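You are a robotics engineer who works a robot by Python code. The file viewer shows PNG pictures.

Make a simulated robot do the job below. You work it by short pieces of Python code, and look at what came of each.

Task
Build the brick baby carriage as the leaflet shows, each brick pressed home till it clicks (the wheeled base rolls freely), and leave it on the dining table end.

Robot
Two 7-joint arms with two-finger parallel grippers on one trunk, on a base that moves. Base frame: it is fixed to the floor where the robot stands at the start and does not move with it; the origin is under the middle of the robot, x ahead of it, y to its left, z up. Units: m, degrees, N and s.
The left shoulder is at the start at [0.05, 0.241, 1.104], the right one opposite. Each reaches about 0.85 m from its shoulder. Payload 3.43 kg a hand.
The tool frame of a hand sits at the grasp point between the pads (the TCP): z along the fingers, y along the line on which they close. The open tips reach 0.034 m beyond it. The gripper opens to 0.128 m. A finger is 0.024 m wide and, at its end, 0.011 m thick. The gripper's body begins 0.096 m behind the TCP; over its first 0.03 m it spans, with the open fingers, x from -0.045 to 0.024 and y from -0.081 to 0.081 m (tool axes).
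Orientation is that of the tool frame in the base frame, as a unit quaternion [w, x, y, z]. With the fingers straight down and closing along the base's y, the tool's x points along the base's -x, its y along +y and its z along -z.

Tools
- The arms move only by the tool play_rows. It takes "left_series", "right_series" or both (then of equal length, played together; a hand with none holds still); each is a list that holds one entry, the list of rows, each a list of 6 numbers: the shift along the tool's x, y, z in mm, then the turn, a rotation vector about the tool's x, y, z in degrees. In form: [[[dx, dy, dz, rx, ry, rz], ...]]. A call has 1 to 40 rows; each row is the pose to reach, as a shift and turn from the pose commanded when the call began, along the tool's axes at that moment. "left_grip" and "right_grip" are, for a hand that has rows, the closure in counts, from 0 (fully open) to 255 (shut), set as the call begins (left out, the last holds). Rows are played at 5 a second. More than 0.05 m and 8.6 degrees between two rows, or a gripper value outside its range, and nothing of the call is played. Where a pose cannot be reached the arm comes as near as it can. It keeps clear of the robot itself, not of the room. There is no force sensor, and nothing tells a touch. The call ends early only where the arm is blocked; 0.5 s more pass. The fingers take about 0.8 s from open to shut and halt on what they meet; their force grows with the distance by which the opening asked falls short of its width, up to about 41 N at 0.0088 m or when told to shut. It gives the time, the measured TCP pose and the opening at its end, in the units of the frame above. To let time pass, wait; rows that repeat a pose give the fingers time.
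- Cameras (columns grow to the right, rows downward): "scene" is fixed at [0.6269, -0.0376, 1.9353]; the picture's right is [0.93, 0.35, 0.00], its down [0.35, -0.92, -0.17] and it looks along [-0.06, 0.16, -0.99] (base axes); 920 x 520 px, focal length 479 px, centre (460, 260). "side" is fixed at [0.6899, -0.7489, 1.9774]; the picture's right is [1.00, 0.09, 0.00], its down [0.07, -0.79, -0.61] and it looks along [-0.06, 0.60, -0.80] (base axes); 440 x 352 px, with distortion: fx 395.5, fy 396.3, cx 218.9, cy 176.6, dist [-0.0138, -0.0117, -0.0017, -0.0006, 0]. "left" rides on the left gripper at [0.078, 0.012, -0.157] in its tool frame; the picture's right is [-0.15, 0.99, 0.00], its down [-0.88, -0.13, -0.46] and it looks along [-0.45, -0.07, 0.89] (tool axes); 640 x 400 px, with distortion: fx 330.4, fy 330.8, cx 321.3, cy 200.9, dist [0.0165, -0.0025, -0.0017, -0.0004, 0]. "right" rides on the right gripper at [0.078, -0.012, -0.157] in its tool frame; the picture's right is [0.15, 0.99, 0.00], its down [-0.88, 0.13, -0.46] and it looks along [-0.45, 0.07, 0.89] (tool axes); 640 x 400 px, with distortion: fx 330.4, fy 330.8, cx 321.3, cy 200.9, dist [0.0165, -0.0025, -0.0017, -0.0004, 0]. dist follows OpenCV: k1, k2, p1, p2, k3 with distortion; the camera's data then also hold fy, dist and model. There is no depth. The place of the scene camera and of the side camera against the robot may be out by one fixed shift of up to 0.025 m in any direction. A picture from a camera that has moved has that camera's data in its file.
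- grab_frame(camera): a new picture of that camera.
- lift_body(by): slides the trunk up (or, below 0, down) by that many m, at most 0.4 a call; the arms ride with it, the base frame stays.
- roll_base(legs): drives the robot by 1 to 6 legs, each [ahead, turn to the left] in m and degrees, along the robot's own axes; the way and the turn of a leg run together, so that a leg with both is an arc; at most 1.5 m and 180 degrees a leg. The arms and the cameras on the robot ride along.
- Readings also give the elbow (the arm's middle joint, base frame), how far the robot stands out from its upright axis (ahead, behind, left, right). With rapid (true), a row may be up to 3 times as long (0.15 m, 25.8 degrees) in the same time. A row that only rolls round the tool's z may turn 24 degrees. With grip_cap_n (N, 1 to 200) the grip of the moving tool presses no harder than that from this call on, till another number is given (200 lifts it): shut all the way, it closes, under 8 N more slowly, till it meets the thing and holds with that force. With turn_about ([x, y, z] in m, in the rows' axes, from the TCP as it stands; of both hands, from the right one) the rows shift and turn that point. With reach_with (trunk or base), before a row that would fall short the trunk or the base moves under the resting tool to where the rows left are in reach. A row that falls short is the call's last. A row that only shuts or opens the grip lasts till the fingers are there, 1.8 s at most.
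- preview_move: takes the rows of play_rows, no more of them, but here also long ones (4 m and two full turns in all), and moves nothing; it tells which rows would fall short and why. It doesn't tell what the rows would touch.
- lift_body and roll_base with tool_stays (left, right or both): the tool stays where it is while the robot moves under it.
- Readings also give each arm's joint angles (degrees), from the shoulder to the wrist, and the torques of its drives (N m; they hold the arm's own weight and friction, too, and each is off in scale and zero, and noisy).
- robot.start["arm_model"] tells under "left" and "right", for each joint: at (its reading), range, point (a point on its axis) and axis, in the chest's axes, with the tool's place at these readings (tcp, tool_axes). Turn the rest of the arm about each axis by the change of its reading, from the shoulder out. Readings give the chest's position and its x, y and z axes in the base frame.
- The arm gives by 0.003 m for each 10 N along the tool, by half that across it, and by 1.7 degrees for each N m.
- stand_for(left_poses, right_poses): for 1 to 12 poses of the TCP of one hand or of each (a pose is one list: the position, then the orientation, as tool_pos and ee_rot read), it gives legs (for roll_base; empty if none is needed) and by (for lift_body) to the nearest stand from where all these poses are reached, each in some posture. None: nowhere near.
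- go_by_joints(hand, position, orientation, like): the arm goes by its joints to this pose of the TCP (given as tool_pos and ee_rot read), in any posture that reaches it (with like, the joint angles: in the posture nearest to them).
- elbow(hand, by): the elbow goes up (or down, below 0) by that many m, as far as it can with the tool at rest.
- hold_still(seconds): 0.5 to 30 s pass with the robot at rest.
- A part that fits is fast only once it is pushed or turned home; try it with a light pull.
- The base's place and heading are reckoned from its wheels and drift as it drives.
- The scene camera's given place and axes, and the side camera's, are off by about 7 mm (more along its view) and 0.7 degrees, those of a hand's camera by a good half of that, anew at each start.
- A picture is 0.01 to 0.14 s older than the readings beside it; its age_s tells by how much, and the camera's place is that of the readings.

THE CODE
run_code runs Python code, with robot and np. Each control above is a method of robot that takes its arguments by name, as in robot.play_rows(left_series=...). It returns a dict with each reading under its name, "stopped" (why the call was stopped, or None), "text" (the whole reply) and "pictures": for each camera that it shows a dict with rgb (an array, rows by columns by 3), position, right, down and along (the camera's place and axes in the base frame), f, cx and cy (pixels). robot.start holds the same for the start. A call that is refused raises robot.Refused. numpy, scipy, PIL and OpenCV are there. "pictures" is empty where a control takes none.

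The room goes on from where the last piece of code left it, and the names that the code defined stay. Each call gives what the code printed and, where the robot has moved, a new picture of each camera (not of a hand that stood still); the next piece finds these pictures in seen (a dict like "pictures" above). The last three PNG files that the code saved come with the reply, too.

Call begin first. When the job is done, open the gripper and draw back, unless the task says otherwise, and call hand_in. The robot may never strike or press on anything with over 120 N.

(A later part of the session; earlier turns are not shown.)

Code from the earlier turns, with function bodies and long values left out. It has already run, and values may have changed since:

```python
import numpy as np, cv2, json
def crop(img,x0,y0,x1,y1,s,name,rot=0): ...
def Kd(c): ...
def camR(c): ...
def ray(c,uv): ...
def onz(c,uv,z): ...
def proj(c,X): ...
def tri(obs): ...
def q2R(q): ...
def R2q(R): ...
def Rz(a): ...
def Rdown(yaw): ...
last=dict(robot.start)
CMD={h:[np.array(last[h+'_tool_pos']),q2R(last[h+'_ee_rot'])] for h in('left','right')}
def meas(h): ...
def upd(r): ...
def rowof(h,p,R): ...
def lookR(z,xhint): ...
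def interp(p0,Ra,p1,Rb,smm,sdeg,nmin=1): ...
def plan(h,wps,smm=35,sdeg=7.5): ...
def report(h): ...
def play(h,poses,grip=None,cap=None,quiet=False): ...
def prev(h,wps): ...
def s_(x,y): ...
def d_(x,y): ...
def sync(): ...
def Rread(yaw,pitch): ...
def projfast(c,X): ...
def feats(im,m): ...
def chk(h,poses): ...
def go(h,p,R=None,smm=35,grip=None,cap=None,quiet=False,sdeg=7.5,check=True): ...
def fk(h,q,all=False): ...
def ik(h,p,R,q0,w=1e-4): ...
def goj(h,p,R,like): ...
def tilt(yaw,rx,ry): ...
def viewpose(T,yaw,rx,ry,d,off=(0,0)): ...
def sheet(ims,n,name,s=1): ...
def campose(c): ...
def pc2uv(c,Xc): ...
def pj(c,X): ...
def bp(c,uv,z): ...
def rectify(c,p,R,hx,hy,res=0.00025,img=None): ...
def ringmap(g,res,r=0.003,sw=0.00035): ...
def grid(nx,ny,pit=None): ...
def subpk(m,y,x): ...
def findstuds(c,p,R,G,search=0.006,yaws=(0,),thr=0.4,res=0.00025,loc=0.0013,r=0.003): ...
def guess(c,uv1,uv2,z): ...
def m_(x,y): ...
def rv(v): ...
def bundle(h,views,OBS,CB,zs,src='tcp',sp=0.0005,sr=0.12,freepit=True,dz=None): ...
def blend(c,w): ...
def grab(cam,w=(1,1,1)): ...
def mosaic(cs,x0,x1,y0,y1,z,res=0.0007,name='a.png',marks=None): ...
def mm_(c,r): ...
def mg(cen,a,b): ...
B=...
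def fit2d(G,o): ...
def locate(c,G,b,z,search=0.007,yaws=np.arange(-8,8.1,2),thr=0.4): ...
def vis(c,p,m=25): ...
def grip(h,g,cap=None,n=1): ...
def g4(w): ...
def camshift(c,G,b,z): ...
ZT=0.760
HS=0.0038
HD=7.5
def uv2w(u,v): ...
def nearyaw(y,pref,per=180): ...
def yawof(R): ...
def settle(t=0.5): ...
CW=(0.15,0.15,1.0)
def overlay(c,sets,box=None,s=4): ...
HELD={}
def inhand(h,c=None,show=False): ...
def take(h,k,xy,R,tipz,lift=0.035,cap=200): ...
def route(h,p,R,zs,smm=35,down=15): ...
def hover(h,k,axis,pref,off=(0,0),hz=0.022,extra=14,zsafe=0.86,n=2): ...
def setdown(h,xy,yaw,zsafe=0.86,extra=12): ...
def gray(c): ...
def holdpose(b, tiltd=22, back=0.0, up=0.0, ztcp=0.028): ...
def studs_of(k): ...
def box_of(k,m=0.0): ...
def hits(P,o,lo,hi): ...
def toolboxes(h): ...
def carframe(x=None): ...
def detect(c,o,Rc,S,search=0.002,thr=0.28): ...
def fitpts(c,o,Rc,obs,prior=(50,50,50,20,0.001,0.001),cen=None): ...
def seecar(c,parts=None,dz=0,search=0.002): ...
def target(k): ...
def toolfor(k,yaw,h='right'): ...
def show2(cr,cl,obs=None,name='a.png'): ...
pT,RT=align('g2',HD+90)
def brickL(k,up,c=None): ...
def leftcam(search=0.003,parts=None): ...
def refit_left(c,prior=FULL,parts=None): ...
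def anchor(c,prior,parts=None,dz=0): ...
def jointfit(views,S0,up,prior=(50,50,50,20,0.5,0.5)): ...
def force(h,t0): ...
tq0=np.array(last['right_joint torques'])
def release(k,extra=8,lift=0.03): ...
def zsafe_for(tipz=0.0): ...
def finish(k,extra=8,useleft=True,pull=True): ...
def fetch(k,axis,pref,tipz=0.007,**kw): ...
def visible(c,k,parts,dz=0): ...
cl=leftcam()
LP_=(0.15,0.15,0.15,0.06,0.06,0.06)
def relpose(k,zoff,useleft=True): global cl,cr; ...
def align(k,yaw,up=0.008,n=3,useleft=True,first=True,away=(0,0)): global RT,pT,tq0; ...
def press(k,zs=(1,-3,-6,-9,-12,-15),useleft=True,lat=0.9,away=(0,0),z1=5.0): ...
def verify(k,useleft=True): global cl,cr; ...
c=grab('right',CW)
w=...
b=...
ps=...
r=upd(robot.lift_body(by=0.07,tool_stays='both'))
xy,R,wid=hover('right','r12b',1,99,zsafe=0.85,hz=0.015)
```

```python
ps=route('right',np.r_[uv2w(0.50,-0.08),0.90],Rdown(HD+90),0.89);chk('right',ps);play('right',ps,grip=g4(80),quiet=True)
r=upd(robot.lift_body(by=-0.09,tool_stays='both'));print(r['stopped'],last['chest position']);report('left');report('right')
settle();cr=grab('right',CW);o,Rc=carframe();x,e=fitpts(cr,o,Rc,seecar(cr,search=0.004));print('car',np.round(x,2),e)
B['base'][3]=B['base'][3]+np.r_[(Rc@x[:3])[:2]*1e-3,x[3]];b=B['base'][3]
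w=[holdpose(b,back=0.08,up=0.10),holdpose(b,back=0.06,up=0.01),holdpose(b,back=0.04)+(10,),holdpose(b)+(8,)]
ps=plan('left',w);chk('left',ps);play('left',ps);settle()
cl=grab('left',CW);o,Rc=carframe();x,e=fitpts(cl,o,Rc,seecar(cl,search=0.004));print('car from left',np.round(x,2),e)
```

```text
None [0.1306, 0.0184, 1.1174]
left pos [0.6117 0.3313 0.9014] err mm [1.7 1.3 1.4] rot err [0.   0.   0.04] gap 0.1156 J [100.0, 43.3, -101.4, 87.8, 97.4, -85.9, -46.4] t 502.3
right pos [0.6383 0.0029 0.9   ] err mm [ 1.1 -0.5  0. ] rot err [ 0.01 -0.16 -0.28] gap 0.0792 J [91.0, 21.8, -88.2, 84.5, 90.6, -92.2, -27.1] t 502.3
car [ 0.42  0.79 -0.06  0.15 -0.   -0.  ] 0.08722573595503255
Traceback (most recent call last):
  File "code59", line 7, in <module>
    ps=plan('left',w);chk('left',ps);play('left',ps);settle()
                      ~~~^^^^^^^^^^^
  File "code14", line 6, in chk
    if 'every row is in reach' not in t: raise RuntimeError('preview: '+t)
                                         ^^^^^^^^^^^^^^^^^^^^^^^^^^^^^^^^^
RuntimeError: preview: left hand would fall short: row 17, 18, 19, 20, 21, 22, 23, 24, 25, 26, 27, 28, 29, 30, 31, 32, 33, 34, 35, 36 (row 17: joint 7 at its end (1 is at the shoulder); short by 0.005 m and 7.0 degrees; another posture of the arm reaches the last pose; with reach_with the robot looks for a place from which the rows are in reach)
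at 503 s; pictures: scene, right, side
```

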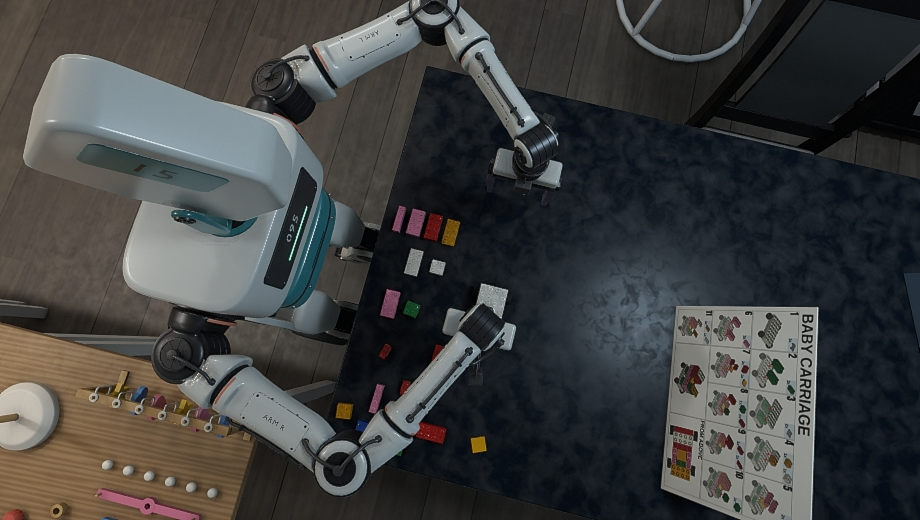

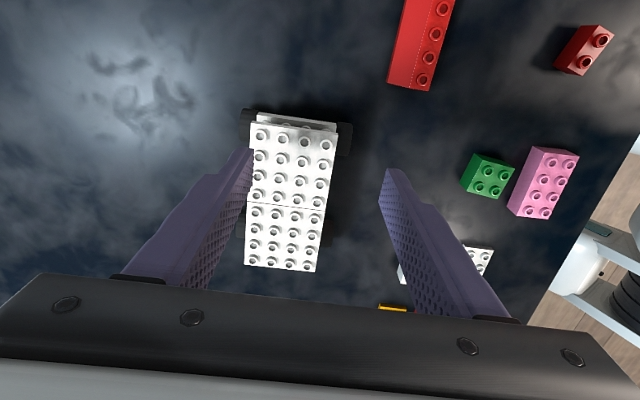

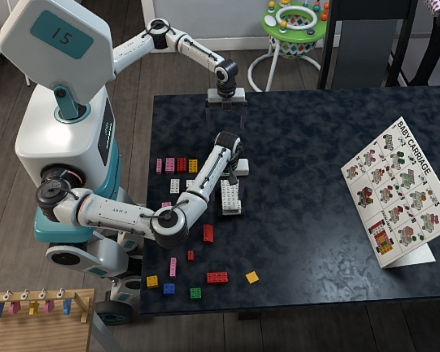

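```python
p,R=holdpose(b,back=0.10,up=0.13)
q,e=ik('left',p,R,[85,38,-119,70,4,54,-120]);print(q,e)
qn=np.array(last['left_joint angles']);lowest=9
for s in np.linspace(0,1,9):
    p_,R_,pts=fk('left',qn+(q-qn)*s,True);tip=p_+R_[:,2]*0.034;lo=tip[2]-0.075*abs(R_[2,1]);lowest=min(lowest,lo);print(np.round(p_,3),round(lo,3),np.round(R_[:,2],2))
```

```text
[  97.7948   48.5258 -123.8181   79.7795    0.9839   56.5775 -107.8578] 3.6738250643991564e-06
[0.611 0.332 0.899] 0.865 [-0.  0. -1.]
[0.689 0.347 0.895] 0.839 [ 0.33  0.02 -0.95]
[0.755 0.355 0.913] 0.842 [ 0.6 -0.  -0.8]
[0.8   0.348 0.942] 0.868 [ 0.79 -0.09 -0.6 ]
[0.818 0.323 0.97 ] 0.904 [ 0.87 -0.25 -0.42]
[0.808 0.287 0.985] 0.935 [ 0.84 -0.46 -0.29]
[0.769 0.249 0.98 ] 0.947 [ 0.69 -0.68 -0.24]
[0.707 0.224 0.955] 0.936 [ 0.44 -0.85 -0.28]
[0.627 0.222 0.918] 0.905 [ 0.13 -0.92 -0.37]
at 503 s; pictures: none, as the robot has not moved
```

```python
goj('left',p,R,q)
w=[holdpose(b,back=0.06,up=0.01),holdpose(b,back=0.04)+(10,)]
ps=plan('left',w);chk('left',ps);play('left',ps);settle()
cl=grab('left',CW);o,Rc=carframe();x,e=fitpts(cl,o,Rc,seecar(cl,search=0.004));print('car from left',np.round(x,2),e)
assert np.abs(x[:3]).max()<3
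bl=B['base'][3]+np.r_[(Rc@x[:3])[:2]*1e-3,x[3]]
play('left',plan('left',[holdpose(bl)+(8,)]));settle()
grip('left',255,cap=30);settle(1.0);report('left')
cr=grab('right',CW);o,Rc=carframe();x,e=fitpts(cr,o,Rc,seecar(cr,search=0.004));print('car',np.round(x,2),e)
B['base'][3]=B['base'][3]+np.r_[(Rc@x[:3])[:2]*1e-3,x[3]]
del LREL
cl=leftcam();LREL,x,e,n=refit_left(cl,prior=(50,50,50,20,0.2,0.2));print('left fit',np.round(x,2),e,n)
cl=leftcam();LREL,x,e,n=refit_left(cl,prior=(50,50,50,20,0.1,0.1));print('left fit',np.round(x,2),e,n)
```

```text
None
left pos [0.6274 0.2223 0.918 ] err mm [0.4 0.  0. ] rot err [-0.13 -0.19  0.23] gap 0.1156 J [94.8, 49.9, -119.0, 79.9, -3.1, 56.5, -105.5] t 506.6
left pos [0.6348 0.164  0.7875] err mm [-0.5  1.2 -0.5] rot err [-0.1  -0.05  0.42] gap 0.1156 J [75.5, 37.3, -114.2, 67.9, 0.0, 50.8, -117.7] t 508.5
car from left [-1.02 -1.36  0.46 -0.14  0.   -0.  ] 0.18919075463195856
left pos [0.6425 0.1221 0.7883] err mm [ 0.1 -0.3  0.3] rot err [-0.1  -0.01 -0.25] gap 0.1156 J [75.0, 32.8, -112.9, 67.6, -0.5, 47.2, -115.9] t 510.4
left pos [0.6426 0.1222 0.7883] err mm [ 0.2 -0.2  0.3] rot err [ 0.01 -0.03 -0.14] gap 0.0893 J [75.0, 32.8, -112.9, 67.7, -0.6, 47.1, -115.8] t 514.0
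car [-0.5  -0.34 -0.15  0.02 -0.    0.  ] 0.09717899686344535
left fit [-0.3  -1.24  0.73  0.18  0.06 -0.17] 0.13056852011783054 32
left fit [ 0.02  0.    0.01 -0.    0.   -0.01] 0.12985678417041688 32
at 514 s; pictures: scene, left, side
```

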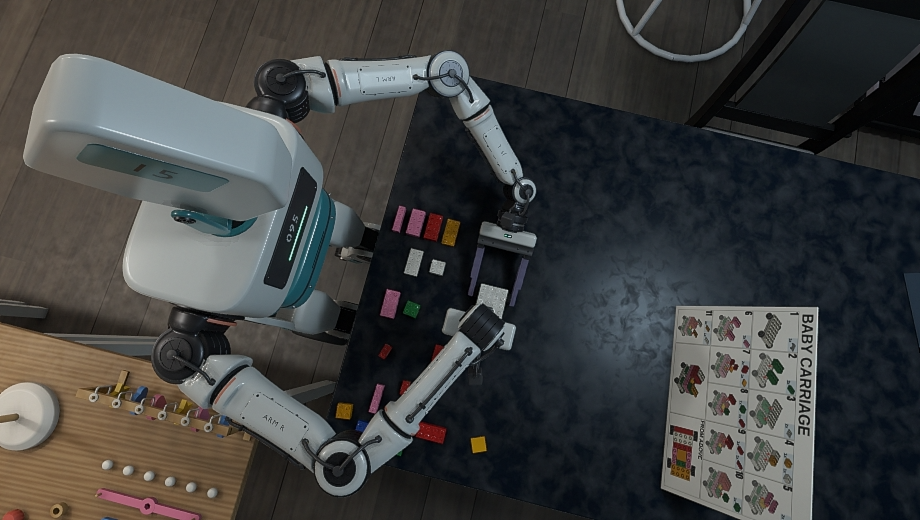

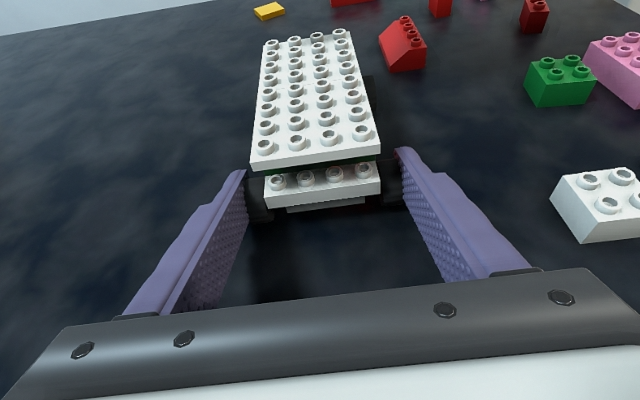

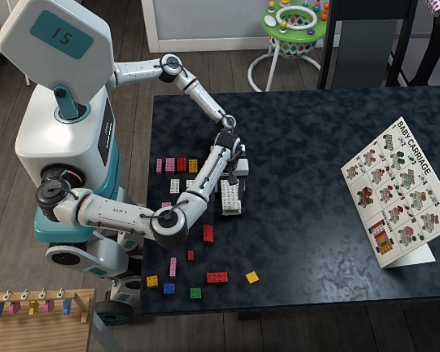

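```python
fetch('w22',0,HD)
align('w22',HD+90)
if press('w22',zs=(1,-2,-5,-8,-11,-14)): finish('w22')
```

```text
w22 found [  0.4964   0.1165 -82.3923] 4 / 4 0.03 1.001 moved [-0.25  0.42 -0.04]
w22 found [  0.4964   0.1161 -82.5023] 4 / 4 0.07 1.004 moved [-0.07 -0.39 -0.11]
held w22 gap 0.0305 0.0305 tool xyz mm [-0.99 -0.03 18.  ] exp [ 0.  0. 18.] yaw -89.0 4 0.12 scale 1.0039
hover w22 [ 0.13 -0.46  8.19 -0.27  0.42  0.45] {'tool': array([ 0.31, -0.36,  0.11]), 'n': (18, 4, 4), 'rms': 0.2, 'L': array([0.04, 0.02, 0.08])}
hover w22 [-0.11  0.4   8.29  0.35  0.44  0.3 ] {'tool': array([0.18, 0.09, 0.21]), 'n': (18, 4, 4), 'rms': 0.18, 'L': array([0.01, 0.02, 0.08])}
hover w22 [-0.09  0.4   8.11  0.32  0.52  0.36] {'tool': array([0.1 , 0.25, 0.03]), 'n': (18, 4, 4), 'rms': 0.19, 'L': array([0.05, 0.01, 0.09])}
 z 5.0 [-0.12  0.44  5.01  0.49  0.6   0.69] [ 0.09  0.37 -0.07] (18, 4, 4) 0.23 F [ 0.4 -1.7 -0.2]
 z 1 [-0.05 -0.13  3.24  0.51  0.48  0.79] [ 0.16 -0.2   2.14] (18, 4, 4) 0.23 F [ 1.  -1.4  4.3]
 z -2 [-0.07 -0.16  2.83  0.46  0.44  0.75] [ 0.13 -0.21  4.72] (18, 4, 4) 0.2 F [-0.5 -2.8  8.9]
 z -5 [-0.05 -0.13  0.1   0.42  0.39  0.76] [ 0.16 -0.13  4.95] (18, 4, 4) 0.22 F [-1.1 -3.1 10.7]
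 pull [-0.07 -0.14  0.12  0.53  0.43  0.67] [ 0.14 -0.13 -1.62] (18, 4, 4) [ 0.6 -2.2 -3.2]
verify w22 [-0.13 -0.15  0.1   0.27  0.6   0.51] [4, 4] 0.13 [(21, array([ 0.29, -0.49, -0.26, -0.2 ])), (20, array([ 0.05,  0.03,  0.04, -0.02]))]
at 543 s; pictures: scene, right, side, a.png
```

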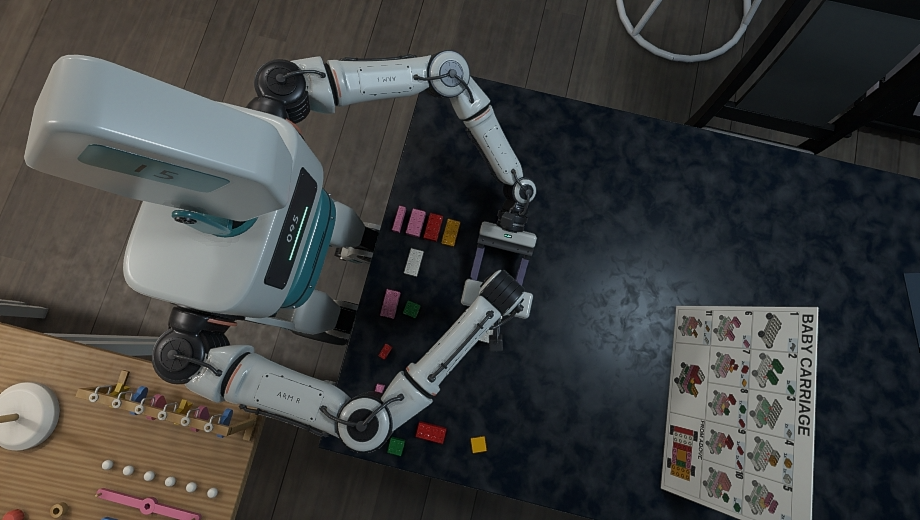

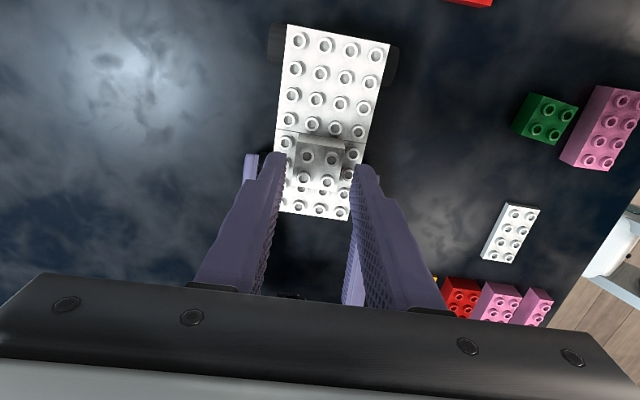

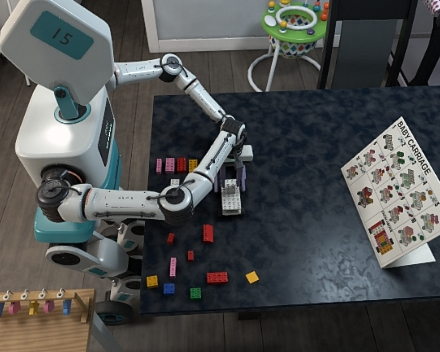

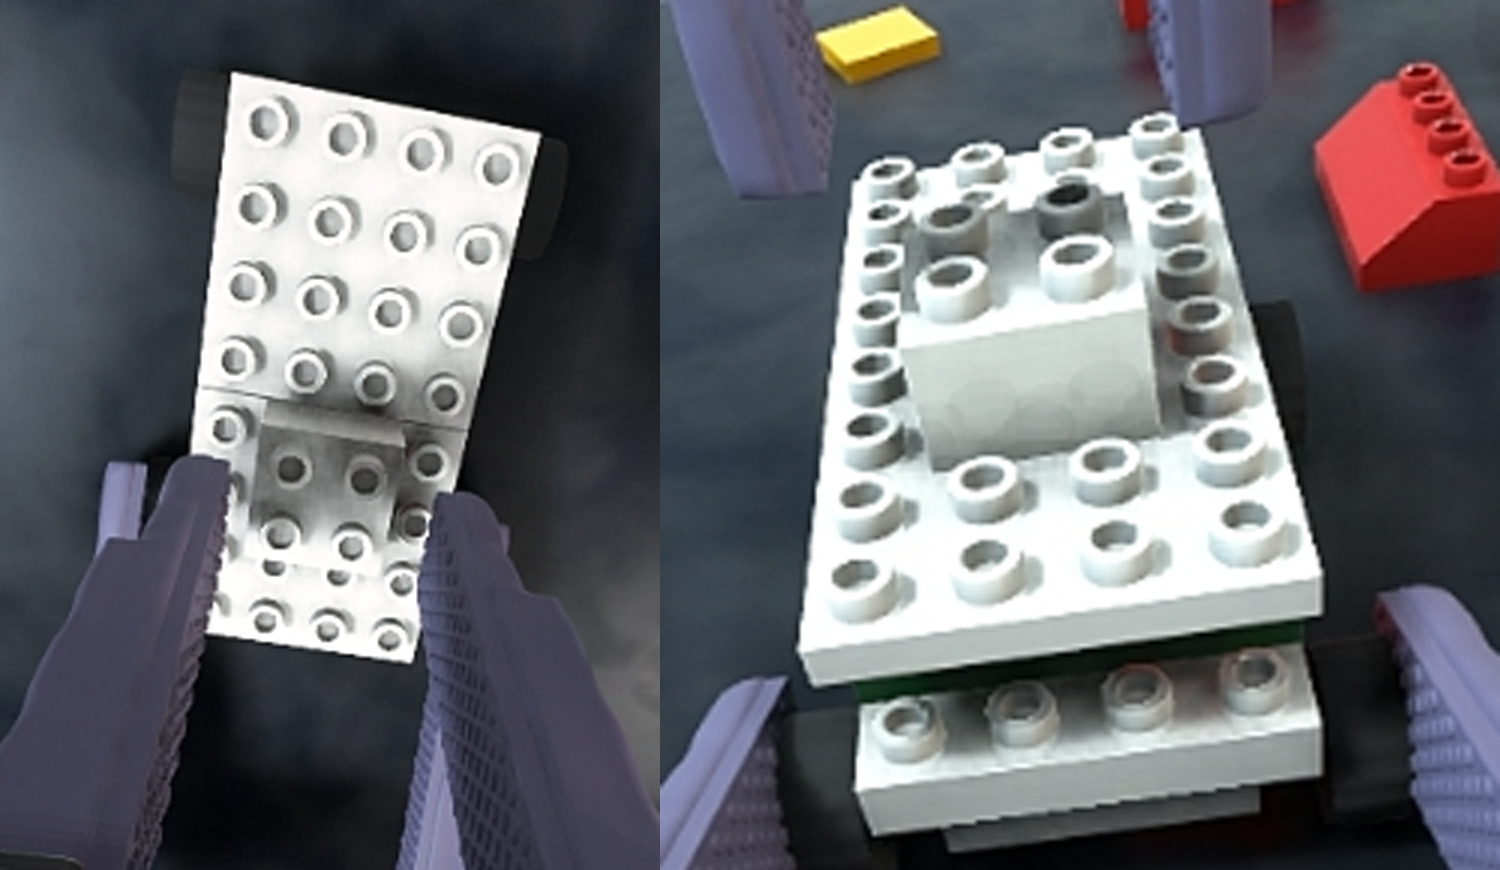

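```python
def squareup(h='right'):
    H_=HELD[h];a=np.degrees(np.arctan2(H_['R'][1,0],H_['R'][0,0]));d=a-90*np.round(a/90)
    H_['R']=Rz(-d)@H_['R']
def fetch(k,axis,pref,tipz=0.007,**kw):
    xy,R,wid=hover('right',k,axis,pref,zsafe=zsafe_for(),**kw);take('right',k,xy,R,tipz);squareup()
def align(k,yaw,up=0.008,n=3,useleft=True,first=True,away=(0,0)):
    global pT,RT,tq0
    h='right';Rc=carframe()[1];aw=Rc@np.r_[away,0]*1e-3
    if first:
        pT,RT=toolfor(k,yaw)
        ps=route(h,pT+aw+[0,0,up+0.005],RT,zsafe_for(HELD[h]['tipz']),down=8)+[(pT+aw+[0,0,up],RT)];chk(h,ps);play(h,ps,quiet=True)
    for it in range(n):
        settle();y,inf=relpose(k,up,useleft);y[:2]-=away
        ty=(yawof(cr['tR'])-B['base'][3][2]+45)%90-45;print('hover',k,np.round(y,2),'tool yaw',round(ty,2),inf)
        if np.hypot(y[0],y[1])>3 or abs(ty)>2.5 or inf['rms']>0.6: show2(cr,cl);raise RuntimeError('odd measure')
        g=1/(it+1);cen=target(k);dR=Rz(-ty*0.6*g)
        pT=cen+dR@(pT-cen)-g*Rc@np.r_[y[:2],0]*1e-3;RT=dR@RT
        if (np.hypot(y[0],y[1])<0.35 and abs(ty)<0.35) or it==n-1: break
        play(h,[(pT+aw+[0,0,up+0.005],RT)]*2+[(pT+aw+[0,0,up],RT)],quiet=True)
    tq0=np.array(last['right_joint torques']);show2(cr,cl);return y
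fetch('y22',0,15)
align('y22',HD+90,up=0.009,away=(-2,0))
if press('y22',zs=(1,-2,-5,-8,-11,-14),away=(-0.7,0)): finish('y22')
```

```text
Traceback (most recent call last):
  File "code63", line 22, in <module>
    fetch('y22',0,15)
    ~~~~~^^^^^^^^^^^^
  File "code63", line 6, in fetch
    xy,R,wid=hover('right',k,axis,pref,zsafe=zsafe_for(),**kw);take('right',k,xy,R,tipz);squareup()
             ~~~~~^^^^^^^^^^^^^^^^^^^^^^^^^^^^^^^^^^^^^^^^^^^^
  File "code35", line 24, in hover
    ps=route(h,p,R,zsafe);chk(h,ps);play(h,ps,grip=g4(wid+extra),quiet=True)
                          ~~~^^^^^^
  File "code14", line 6, in chk
    if 'every row is in reach' not in t: raise RuntimeError('preview: '+t)
                                         ^^^^^^^^^^^^^^^^^^^^^^^^^^^^^^^^^
RuntimeError: preview: right hand would fall short: row 15, 16, 17, 18 (row 15: joint 4 at its end (1 is at the shoulder); short by 0.006 m and 1.0 degrees; another posture of the arm reaches the last pose; with reach_with the robot looks for a place from which the rows are in reach)
at 543 s; pictures: scene, side
```

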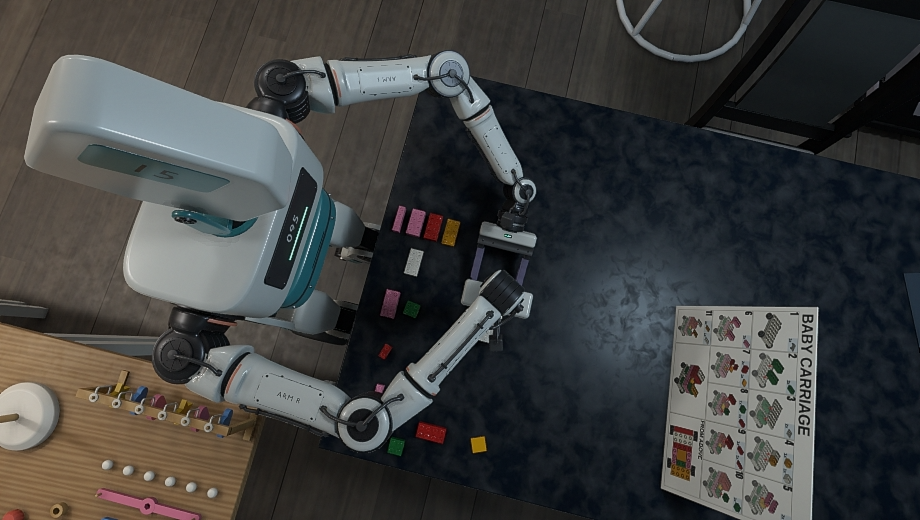

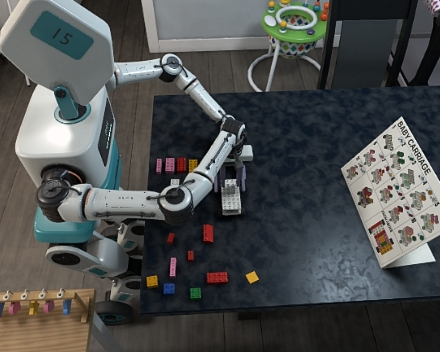

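```python
go('right',CMD['right'][0]+[0,0,0.02],quiet=True)
r=upd(robot.lift_body(by=0.03,tool_stays='both'));print(r['stopped'],last['chest position']);settle();report('left');report('right')
def recar():
    global LREL
    settle();cr=grab('right',CW);o,Rc=carframe();obs=seecar(cr,search=0.004);x,e=fitpts(cr,o,Rc,obs,prior=(50,50,50,20,0.1,0.1));print('car',np.round(x,2),round(e,2),len(obs))
    B['base'][3]=B['base'][3]+np.r_[(Rc@x[:3])[:2]*1e-3,x[3]]
    cl=leftcam();LREL,x,e,n=refit_left(cl,prior=(1,1,1,0.3,0.1,0.1));print('left fit',np.round(x,2),round(e,2),n)
recar()
ps=route('right',[0.50,-0.24,0.85],Rdown(15),zsafe_for());chk('right',ps);play('right',ps,quiet=True)
xy,R,wid=hover('right','y22',0,15,zsafe=0.845,hz=0.018);take('right','y22',xy,R,0.007,lift=0.04);squareup()
go('right',[0.49,-0.25,0.85],quiet=True)
align('y22',HD+90,up=0.009,away=(-2,0))
if press('y22',zs=(1,-2,-5,-8,-11,-14),away=(-0.7,0)): finish('y22')
```

```text
None [0.1311, 0.0181, 1.1493]
left pos [0.6417 0.1218 0.7875] err mm [-0.7 -0.6 -0.5] rot err [-0.14 -0.1  -0.09] gap 0.0893 J [71.2, 29.9, -113.2, 61.7, 1.3, 49.2, -119.6] t 545.1
right pos [0.6494 0.0703 0.9082] err mm [1.  0.4 0.3] rot err [ 0.    0.   -0.01] gap 0.0402 J [89.1, 9.0, -89.9, 70.6, 89.2, -89.7, -29.9] t 545.1
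car [-0.43 -0.82 -0.03 -0.18  0.07  0.03] 0.11 25
left fit [ 0.23  0.05  0.13 -0.03  0.04 -0.04] 0.25 25
Traceback (most recent call last):
  File "code64", line 11, in <module>
    xy,R,wid=hover('right','y22',0,15,zsafe=0.845,hz=0.018);take('right','y22',xy,R,0.007,lift=0.04);squareup()
             ~~~~~^^^^^^^^^^^^^^^^^^^^^^^^^^^^^^^^^^^^^^^^^
  File "code35", line 24, in hover
    ps=route(h,p,R,zsafe);chk(h,ps);play(h,ps,grip=g4(wid+extra),quiet=True)
                                    ~~~~^^^^^^^^^^^^^^^^^^^^^^^^^^^^^^^^^^^^
  File "code4", line 23, in play
    r=upd(robot.play_rows(**kw))
          ~~~~~~~~~~~~~~~^^^^^^
Refused: row 3 steps farther than a row can; nothing moved
at 549 s; pictures: scene, right, side
```

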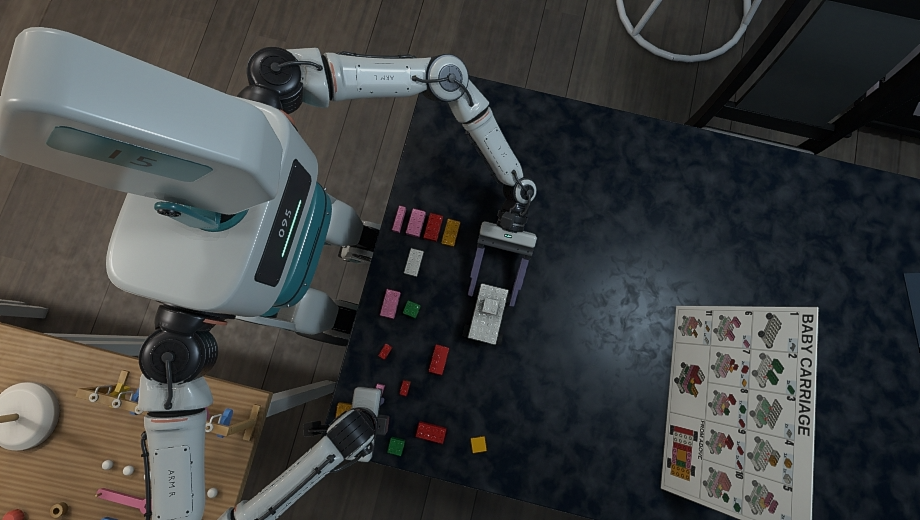

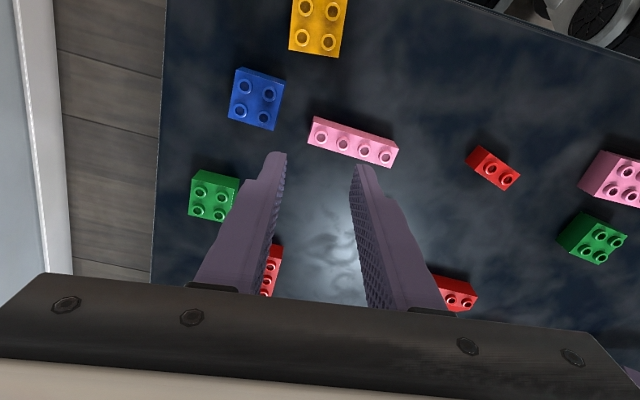

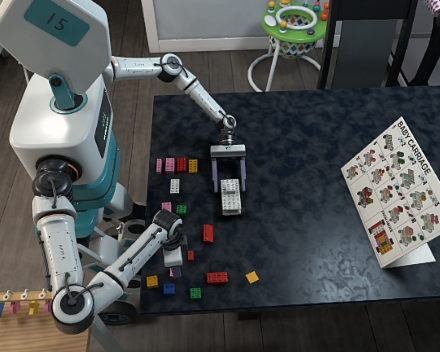

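```python
_route=route
def route(h,p,R,zs,smm=35,down=15):
    ps=_route(h,p,R,zs,smm,down);out=[];a=CMD[h]
    for q in ps: out+=interp(a[0],a[1],q[0],q[1],40,8.0);a=q
    return out
xy,R,wid=hover('right','y22',0,15,zsafe=0.845,hz=0.018);take('right','y22',xy,R,0.007,lift=0.04);squareup()
go('right',[0.49,-0.25,0.85],quiet=True)
align('y22',HD+90,up=0.009,away=(-2,0))
if press('y22',zs=(1,-2,-5,-8,-11,-14),away=(-0.7,0)): finish('y22')
```

```text
y22 found [  0.4255  -0.2739 -74.6823] 4 / 4 0.03 1.002 moved [0.27 0.9  0.12]
y22 found [  0.4252  -0.2744 -74.6667] 4 / 4 0.04 1.004 moved [-0.32 -0.5   0.02]
held y22 gap 0.0305 0.0305 tool xyz mm [ 0.94  0.09 18.  ] exp [ 0.  0. 18.] yaw -91.03 4 0.06 scale 0.9987
hover y22 [ 0.09 -0.6   8.28  0.76 -0.36  0.19] tool yaw -0.2 {'tool': array([-0.05, -0.41, -0.33]), 'n': (15, 4, 4), 'rms': 0.32, 'L': array([0.06, 0.09, 0.07])}
hover y22 [-0.26  0.29  9.28  0.46 -0.5   0.06] tool yaw -0.19 {'tool': array([-0.26, -0.17,  0.53]), 'n': (15, 4, 3), 'rms': 0.3, 'L': array([0.07, 0.09, 0.08])}
hover y22 [ 0.51  0.38  8.93  0.95 -0.38  0.09] tool yaw 0.28 {'tool': array([0.34, 0.13, 0.18]), 'n': (15, 4, 3), 'rms': 0.24, 'L': array([0.06, 0.1 , 0.08])}
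 z 5.0 [-0.61  0.52  4.73  0.93 -0.27  0.38] [0.09 0.37 0.02] (15, 4, 4) 0.23 F [-0.  -0.3 -0.1]
 z 1 [-0.65  0.35  3.96  1.21 -0.14  0.22] [-0.71  0.21  3.3 ] (15, 4, 4) 0.26 F [-1.2 -1.7  6.2]
 z -2 [-0.67  0.34  3.93  1.16 -0.11  0.13] [-0.74  0.17  6.3 ] (15, 4, 4) 0.27 F [-1.8 -3.3 11.7]
 z -5 [-0.07  0.15 -0.07  0.43 -0.18  0.38] [-0.18 -0.1   5.51] (15, 4, 4) 0.23 F [-1.4 -2.9 10.9]
 pull [-0.32  0.11  0.21  0.52 -0.2  -0.15] [-0.48 -0.07 -1.09] (15, 4, 4) [ 0.3 -1.1 -1.9]
verify y22 [-0.06  0.06  0.07  0.3  -0.12  0.04] [4, 4] 0.16 [(19, array([ 0.04,  0.46, -0.13,  0.28])), (19, array([ 0.02,  0.09,  0.1 , -0.07]))]
at 578 s; pictures: scene, right, side, a.png
```

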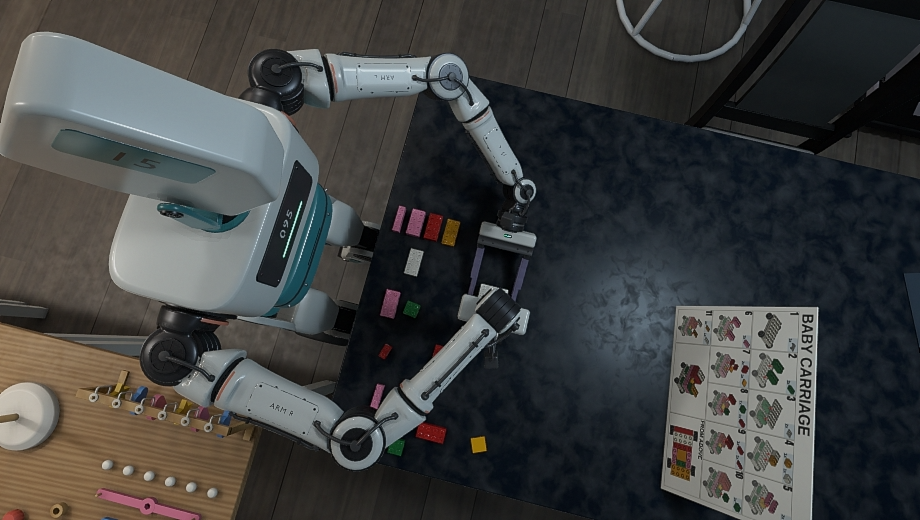

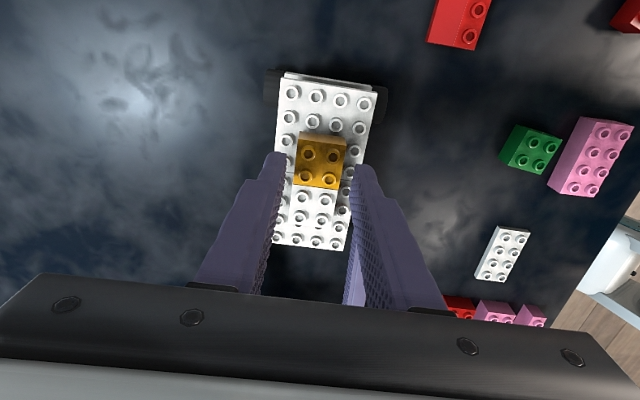

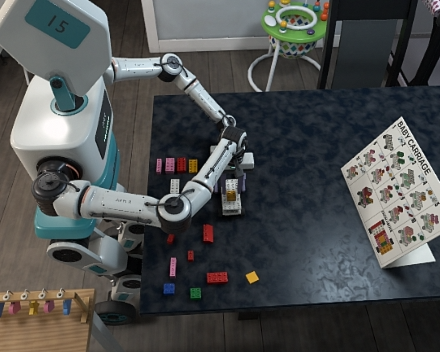

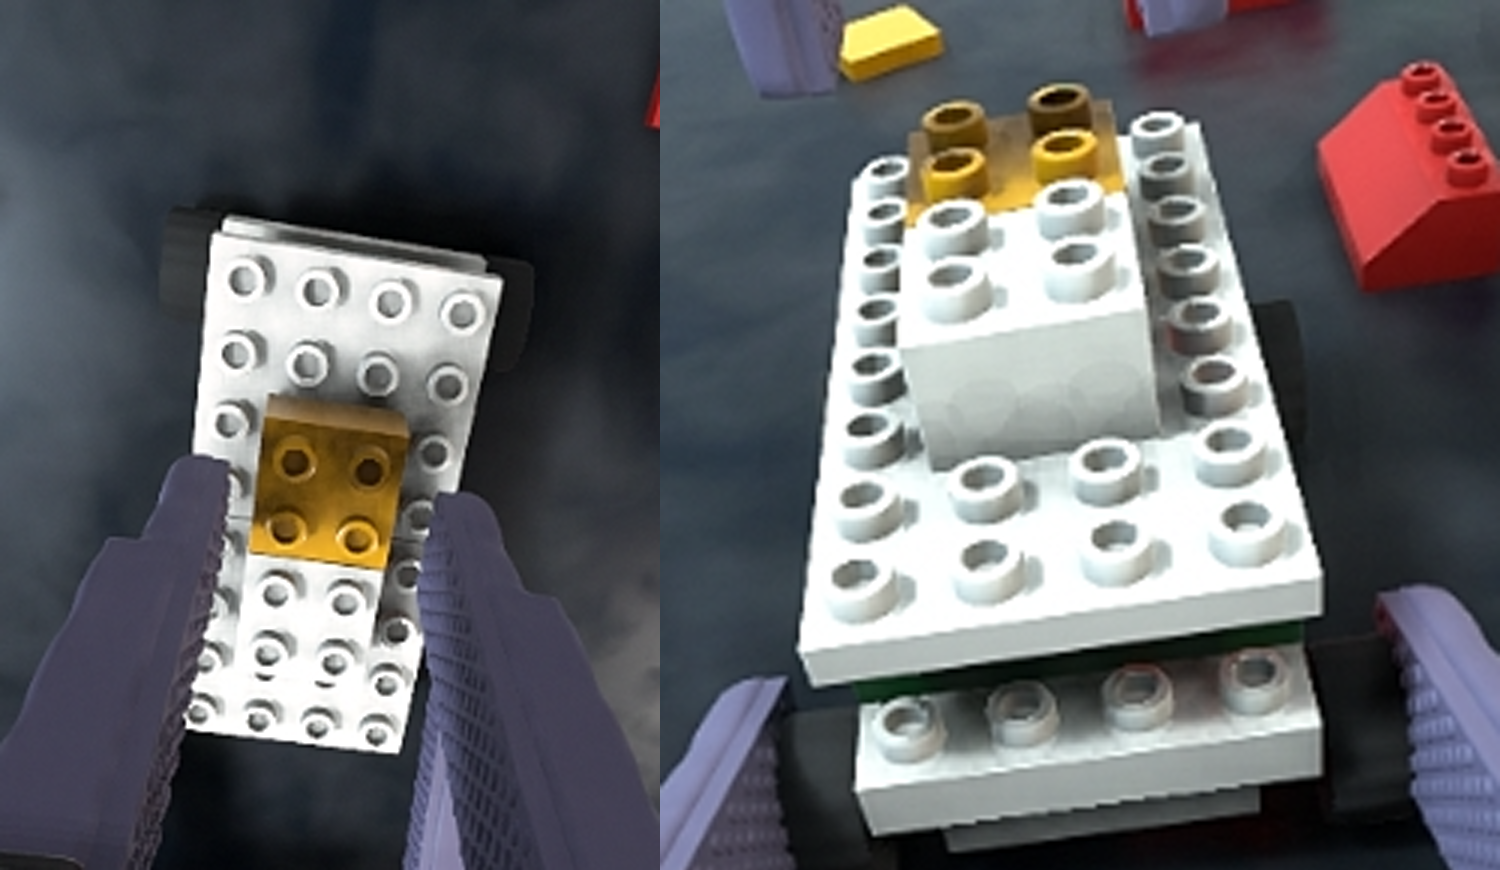

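```python
def unhidden(c,Pw,tp):
    cam=campose(c)[1];ok=np.ones(len(Pw),bool);R=CMD['right'][1]
    for off in([.003,0,0],[-.003,0,0],[0,.003,0],[0,-.003,0]):
        for lo,hi in toolboxes('right')[:3]:
            lo=lo+[0.001,0.001,0];hi=hi-[0.001,0.001,0]
            ok&=~hits((Pw+off-tp)@R,R.T@(cam-tp),lo,hi)
    uv=pj(c,Pw);ok&=(uv[:,1]>8)
    return ok
def relpose(k,zoff,useleft=True):
    global cr,cl
    o,Rc=carframe();cr=grab('right',(1,1,0));cr['tR']=CMD['right'][1].copy()
    zm=cr['tp'][2]-CMD['right'][0][2];cr['tp']=CMD['right'][0]+[0,0,zm if abs(zm)>0.0014 else 0];dzm=cr['tp'][2]-CMD['right'][0][2]
    x,n,e=anchor(cr,(50,50,2,20,0.15,0.15));up=zoff+dzm-(x[2]*1e-3 if x is not None else 0);S=studs_of(k)
    tool=Rc.T@(cr['tp']-CMD['right'][0])*1000;lat=Rc@np.r_[(Rc.T@(cr['tp']-pT))[:2],0];oo=o+lat+[0,0,up+0.0003]
    vs_=[(cr,detect(cr,oo,Rc,S,search=0.002,thr=0.22))]
    cl=leftcam();xl=None;nl=0
    if useleft:
        xl,_,el=anchor(cl,LP_);Sv=S[unhidden(cl,S@Rc.T+oo,cr['tp'])]
        vs_.append((cl,detect(cl,oo,Rc,Sv,search=0.002,thr=0.25)));nl=len(vs_[1][1])
    y,e2=jointfit(vs_,S,up+0.0002,prior=(50,50,50 if nl>=2 else 0.2,20,0.3,0.3))
    return y,dict(tool=np.round(tool,2),n=(n,)+tuple(len(v[1]) for v in vs_),rms=round(e2,2),L=None if xl is None else np.round(xl[:3],2))
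def align(k,yaw,up=0.008,n=3,useleft=True,first=True,away=(0,0),byaw=True):
    global pT,RT,tq0
    h='right';Rc=carframe()[1];aw=Rc@np.r_[away,0]*1e-3
    if first:
        pT,RT=toolfor(k,yaw)
        ps=route(h,pT+aw+[0,0,up+0.005],RT,zsafe_for(HELD[h]['tipz']),down=8)+[(pT+aw+[0,0,up],RT)];chk(h,ps);play(h,ps,quiet=True)
    for it in range(n):
        settle();y,inf=relpose(k,up,useleft);y[:2]-=away
        ty=(yawof(cr['tR'])-B['base'][3][2]+45)%90-45;print('hover',k,np.round(y,2),'tool yaw',round(ty,2),inf)
        if byaw: ty=0.75*y[3]+0.25*ty
        if np.hypot(y[0],y[1])>3 or abs(ty)>2.5 or inf['rms']>0.6: show2(cr,cl);raise RuntimeError('odd measure')
        g=1/(it+1);cen=target(k);dR=Rz(-ty*0.7*g)
        pT=cen+dR@(pT-cen)-g*Rc@np.r_[y[:2],0]*1e-3;RT=dR@RT
        if (np.hypot(y[0],y[1])<0.35 and abs(ty)<0.35) or it==n-1: break
        play(h,[(pT+aw+[0,0,up+0.005],RT)]*2+[(pT+aw+[0,0,up],RT)],quiet=True)
    tq0=np.array(last['right_joint torques']);show2(cr,cl);return y
def fetch(k,axis,pref,tipz=0.007,sq=False,**kw):
    xy,R,wid=hover('right',k,axis,pref,zsafe=zsafe_for(),**kw);take('right',k,xy,R,tipz)
    if sq: squareup()
fetch('p14a',0,HD,off=(0,0.005))
align('p14a',HD,up=0.009,away=(0,-2))
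```

```text
p14a found [  0.3631   0.1936 -82.7116] 4 / 4 0.04 1.002 moved [ 0.74 -0.1  -0.08]
p14a found [  0.3636   0.1935 -82.7416] 4 / 4 0.04 1.001 moved [ 0.47 -0.08 -0.03]
held p14a gap 0.0625 0.0625 tool xyz mm [ 5.29  0.13 18.  ] exp [ 5.  0. 18.] yaw -89.89 4 0.14 scale 1.0079
hover p14a [ 0.04 -0.28  9.49 -0.29  0.    0.11] tool yaw 0.01 {'tool': array([ 0.04, -0.45, -0.36]), 'n': (22, 4, 1), 'rms': 0.07, 'L': array([0.14, 0.13, 0.2 ])}
at 594 s; pictures: scene, right, side, a.png
```

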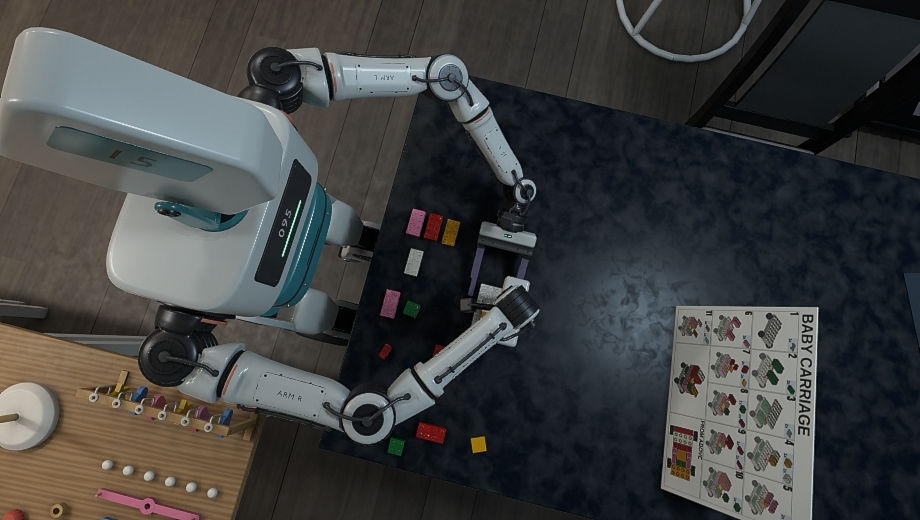

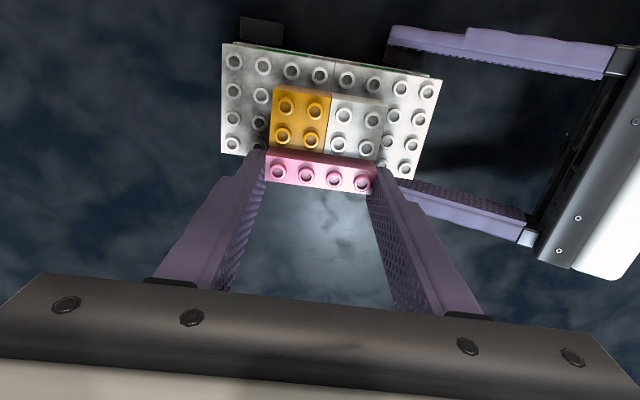

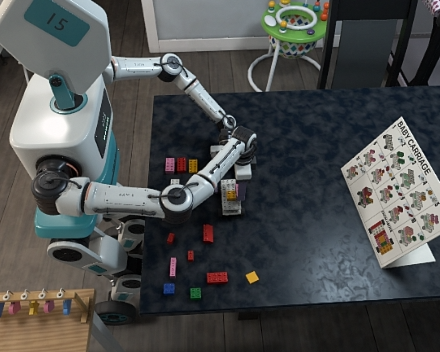

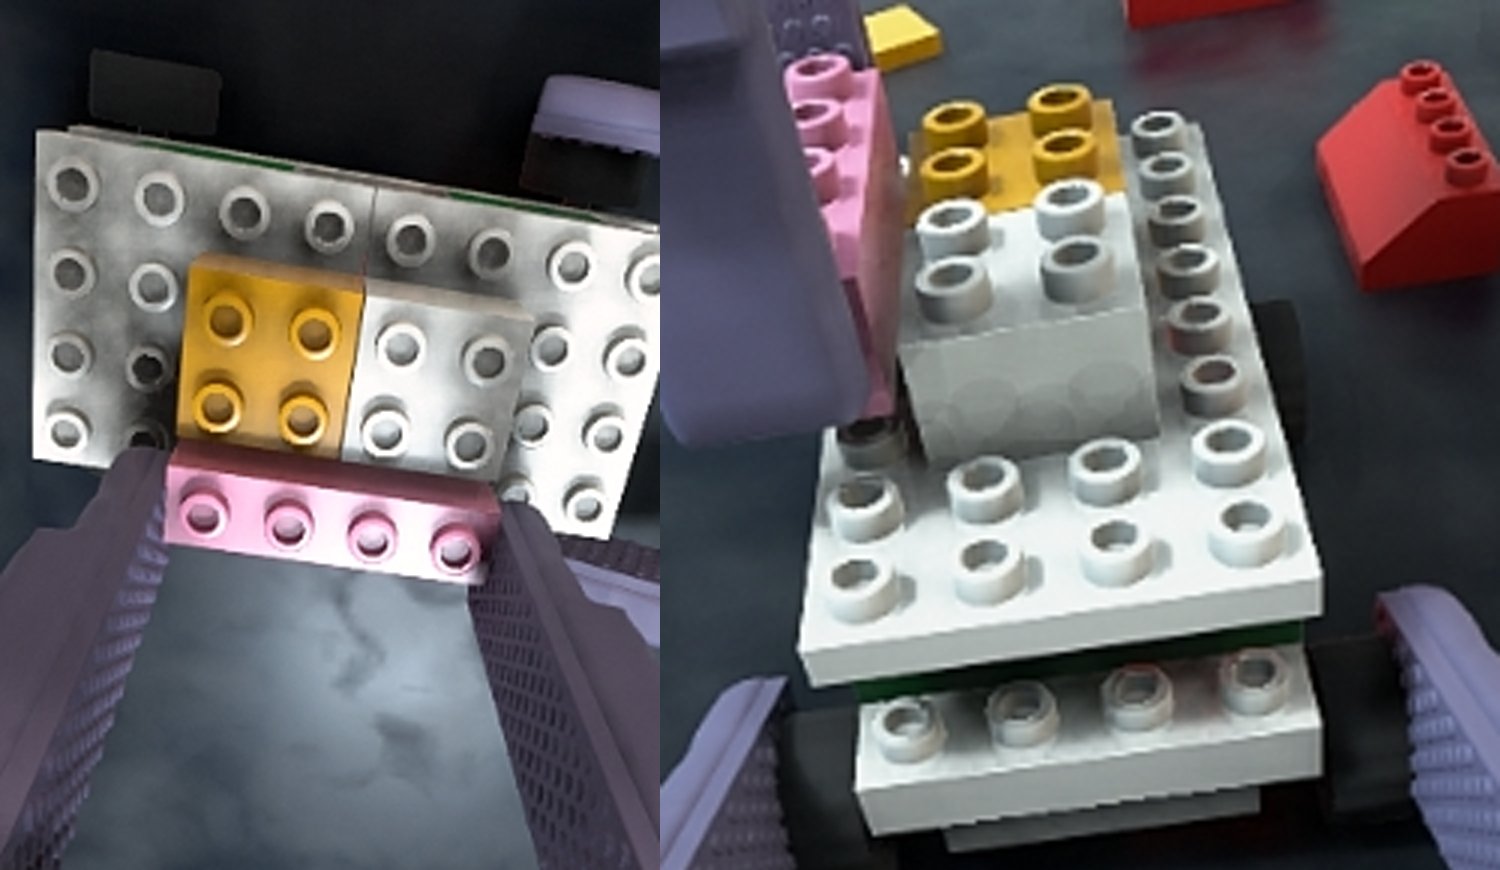

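```python
if press('p14a',zs=(1,-2,-5,-8,-11,-14),away=(0,-0.5)): finish('p14a')
```

```text
z 5.0 [ 0.6  -0.43  5.12 -0.19 -0.   -0.1 ] [ 0.61 -0.1  -0.1 ] (22, 4, 0) 0.17 F [ 0.2 -1.  -0.5]
 z 1 [ 0.08 -0.39  2.25 -0.19 -0.   -0.11] [ 0.1  -0.47  1.11] (22, 4, 0) 0.18 F [ 2.1 -0.5  2.4]
 z -2 [ 0.08 -0.43  2.05 -0.18 -0.   -0.1 ] [ 0.08 -0.56  3.87] (22, 4, 0) 0.17 F [-0.2 -1.7  7.3]
 z -5 [ 0.07 -0.38 -0.03 -0.16 -0.   -0.1 ] [ 0.1  -0.49  4.81] (22, 4, 0) 0.17 F [ 1.8 -0.3  9.1]
 pull [ 0.03 -0.23  0.7  -0.22  0.    0.17] [ 0.1  -0.83 -1.86] (22, 4, 1) [ 0.7 -0.2 -3. ]
verify p14a [-0.01  0.    1.   -0.08  0.    0.04] [4, 0] 0.03 [(25, array([-0.33,  0.21,  0.73,  0.28])), (22, array([ 0.04,  0.1 ,  0.11, -0.07]))]
at 605 s; pictures: scene, right, side, a.png
```

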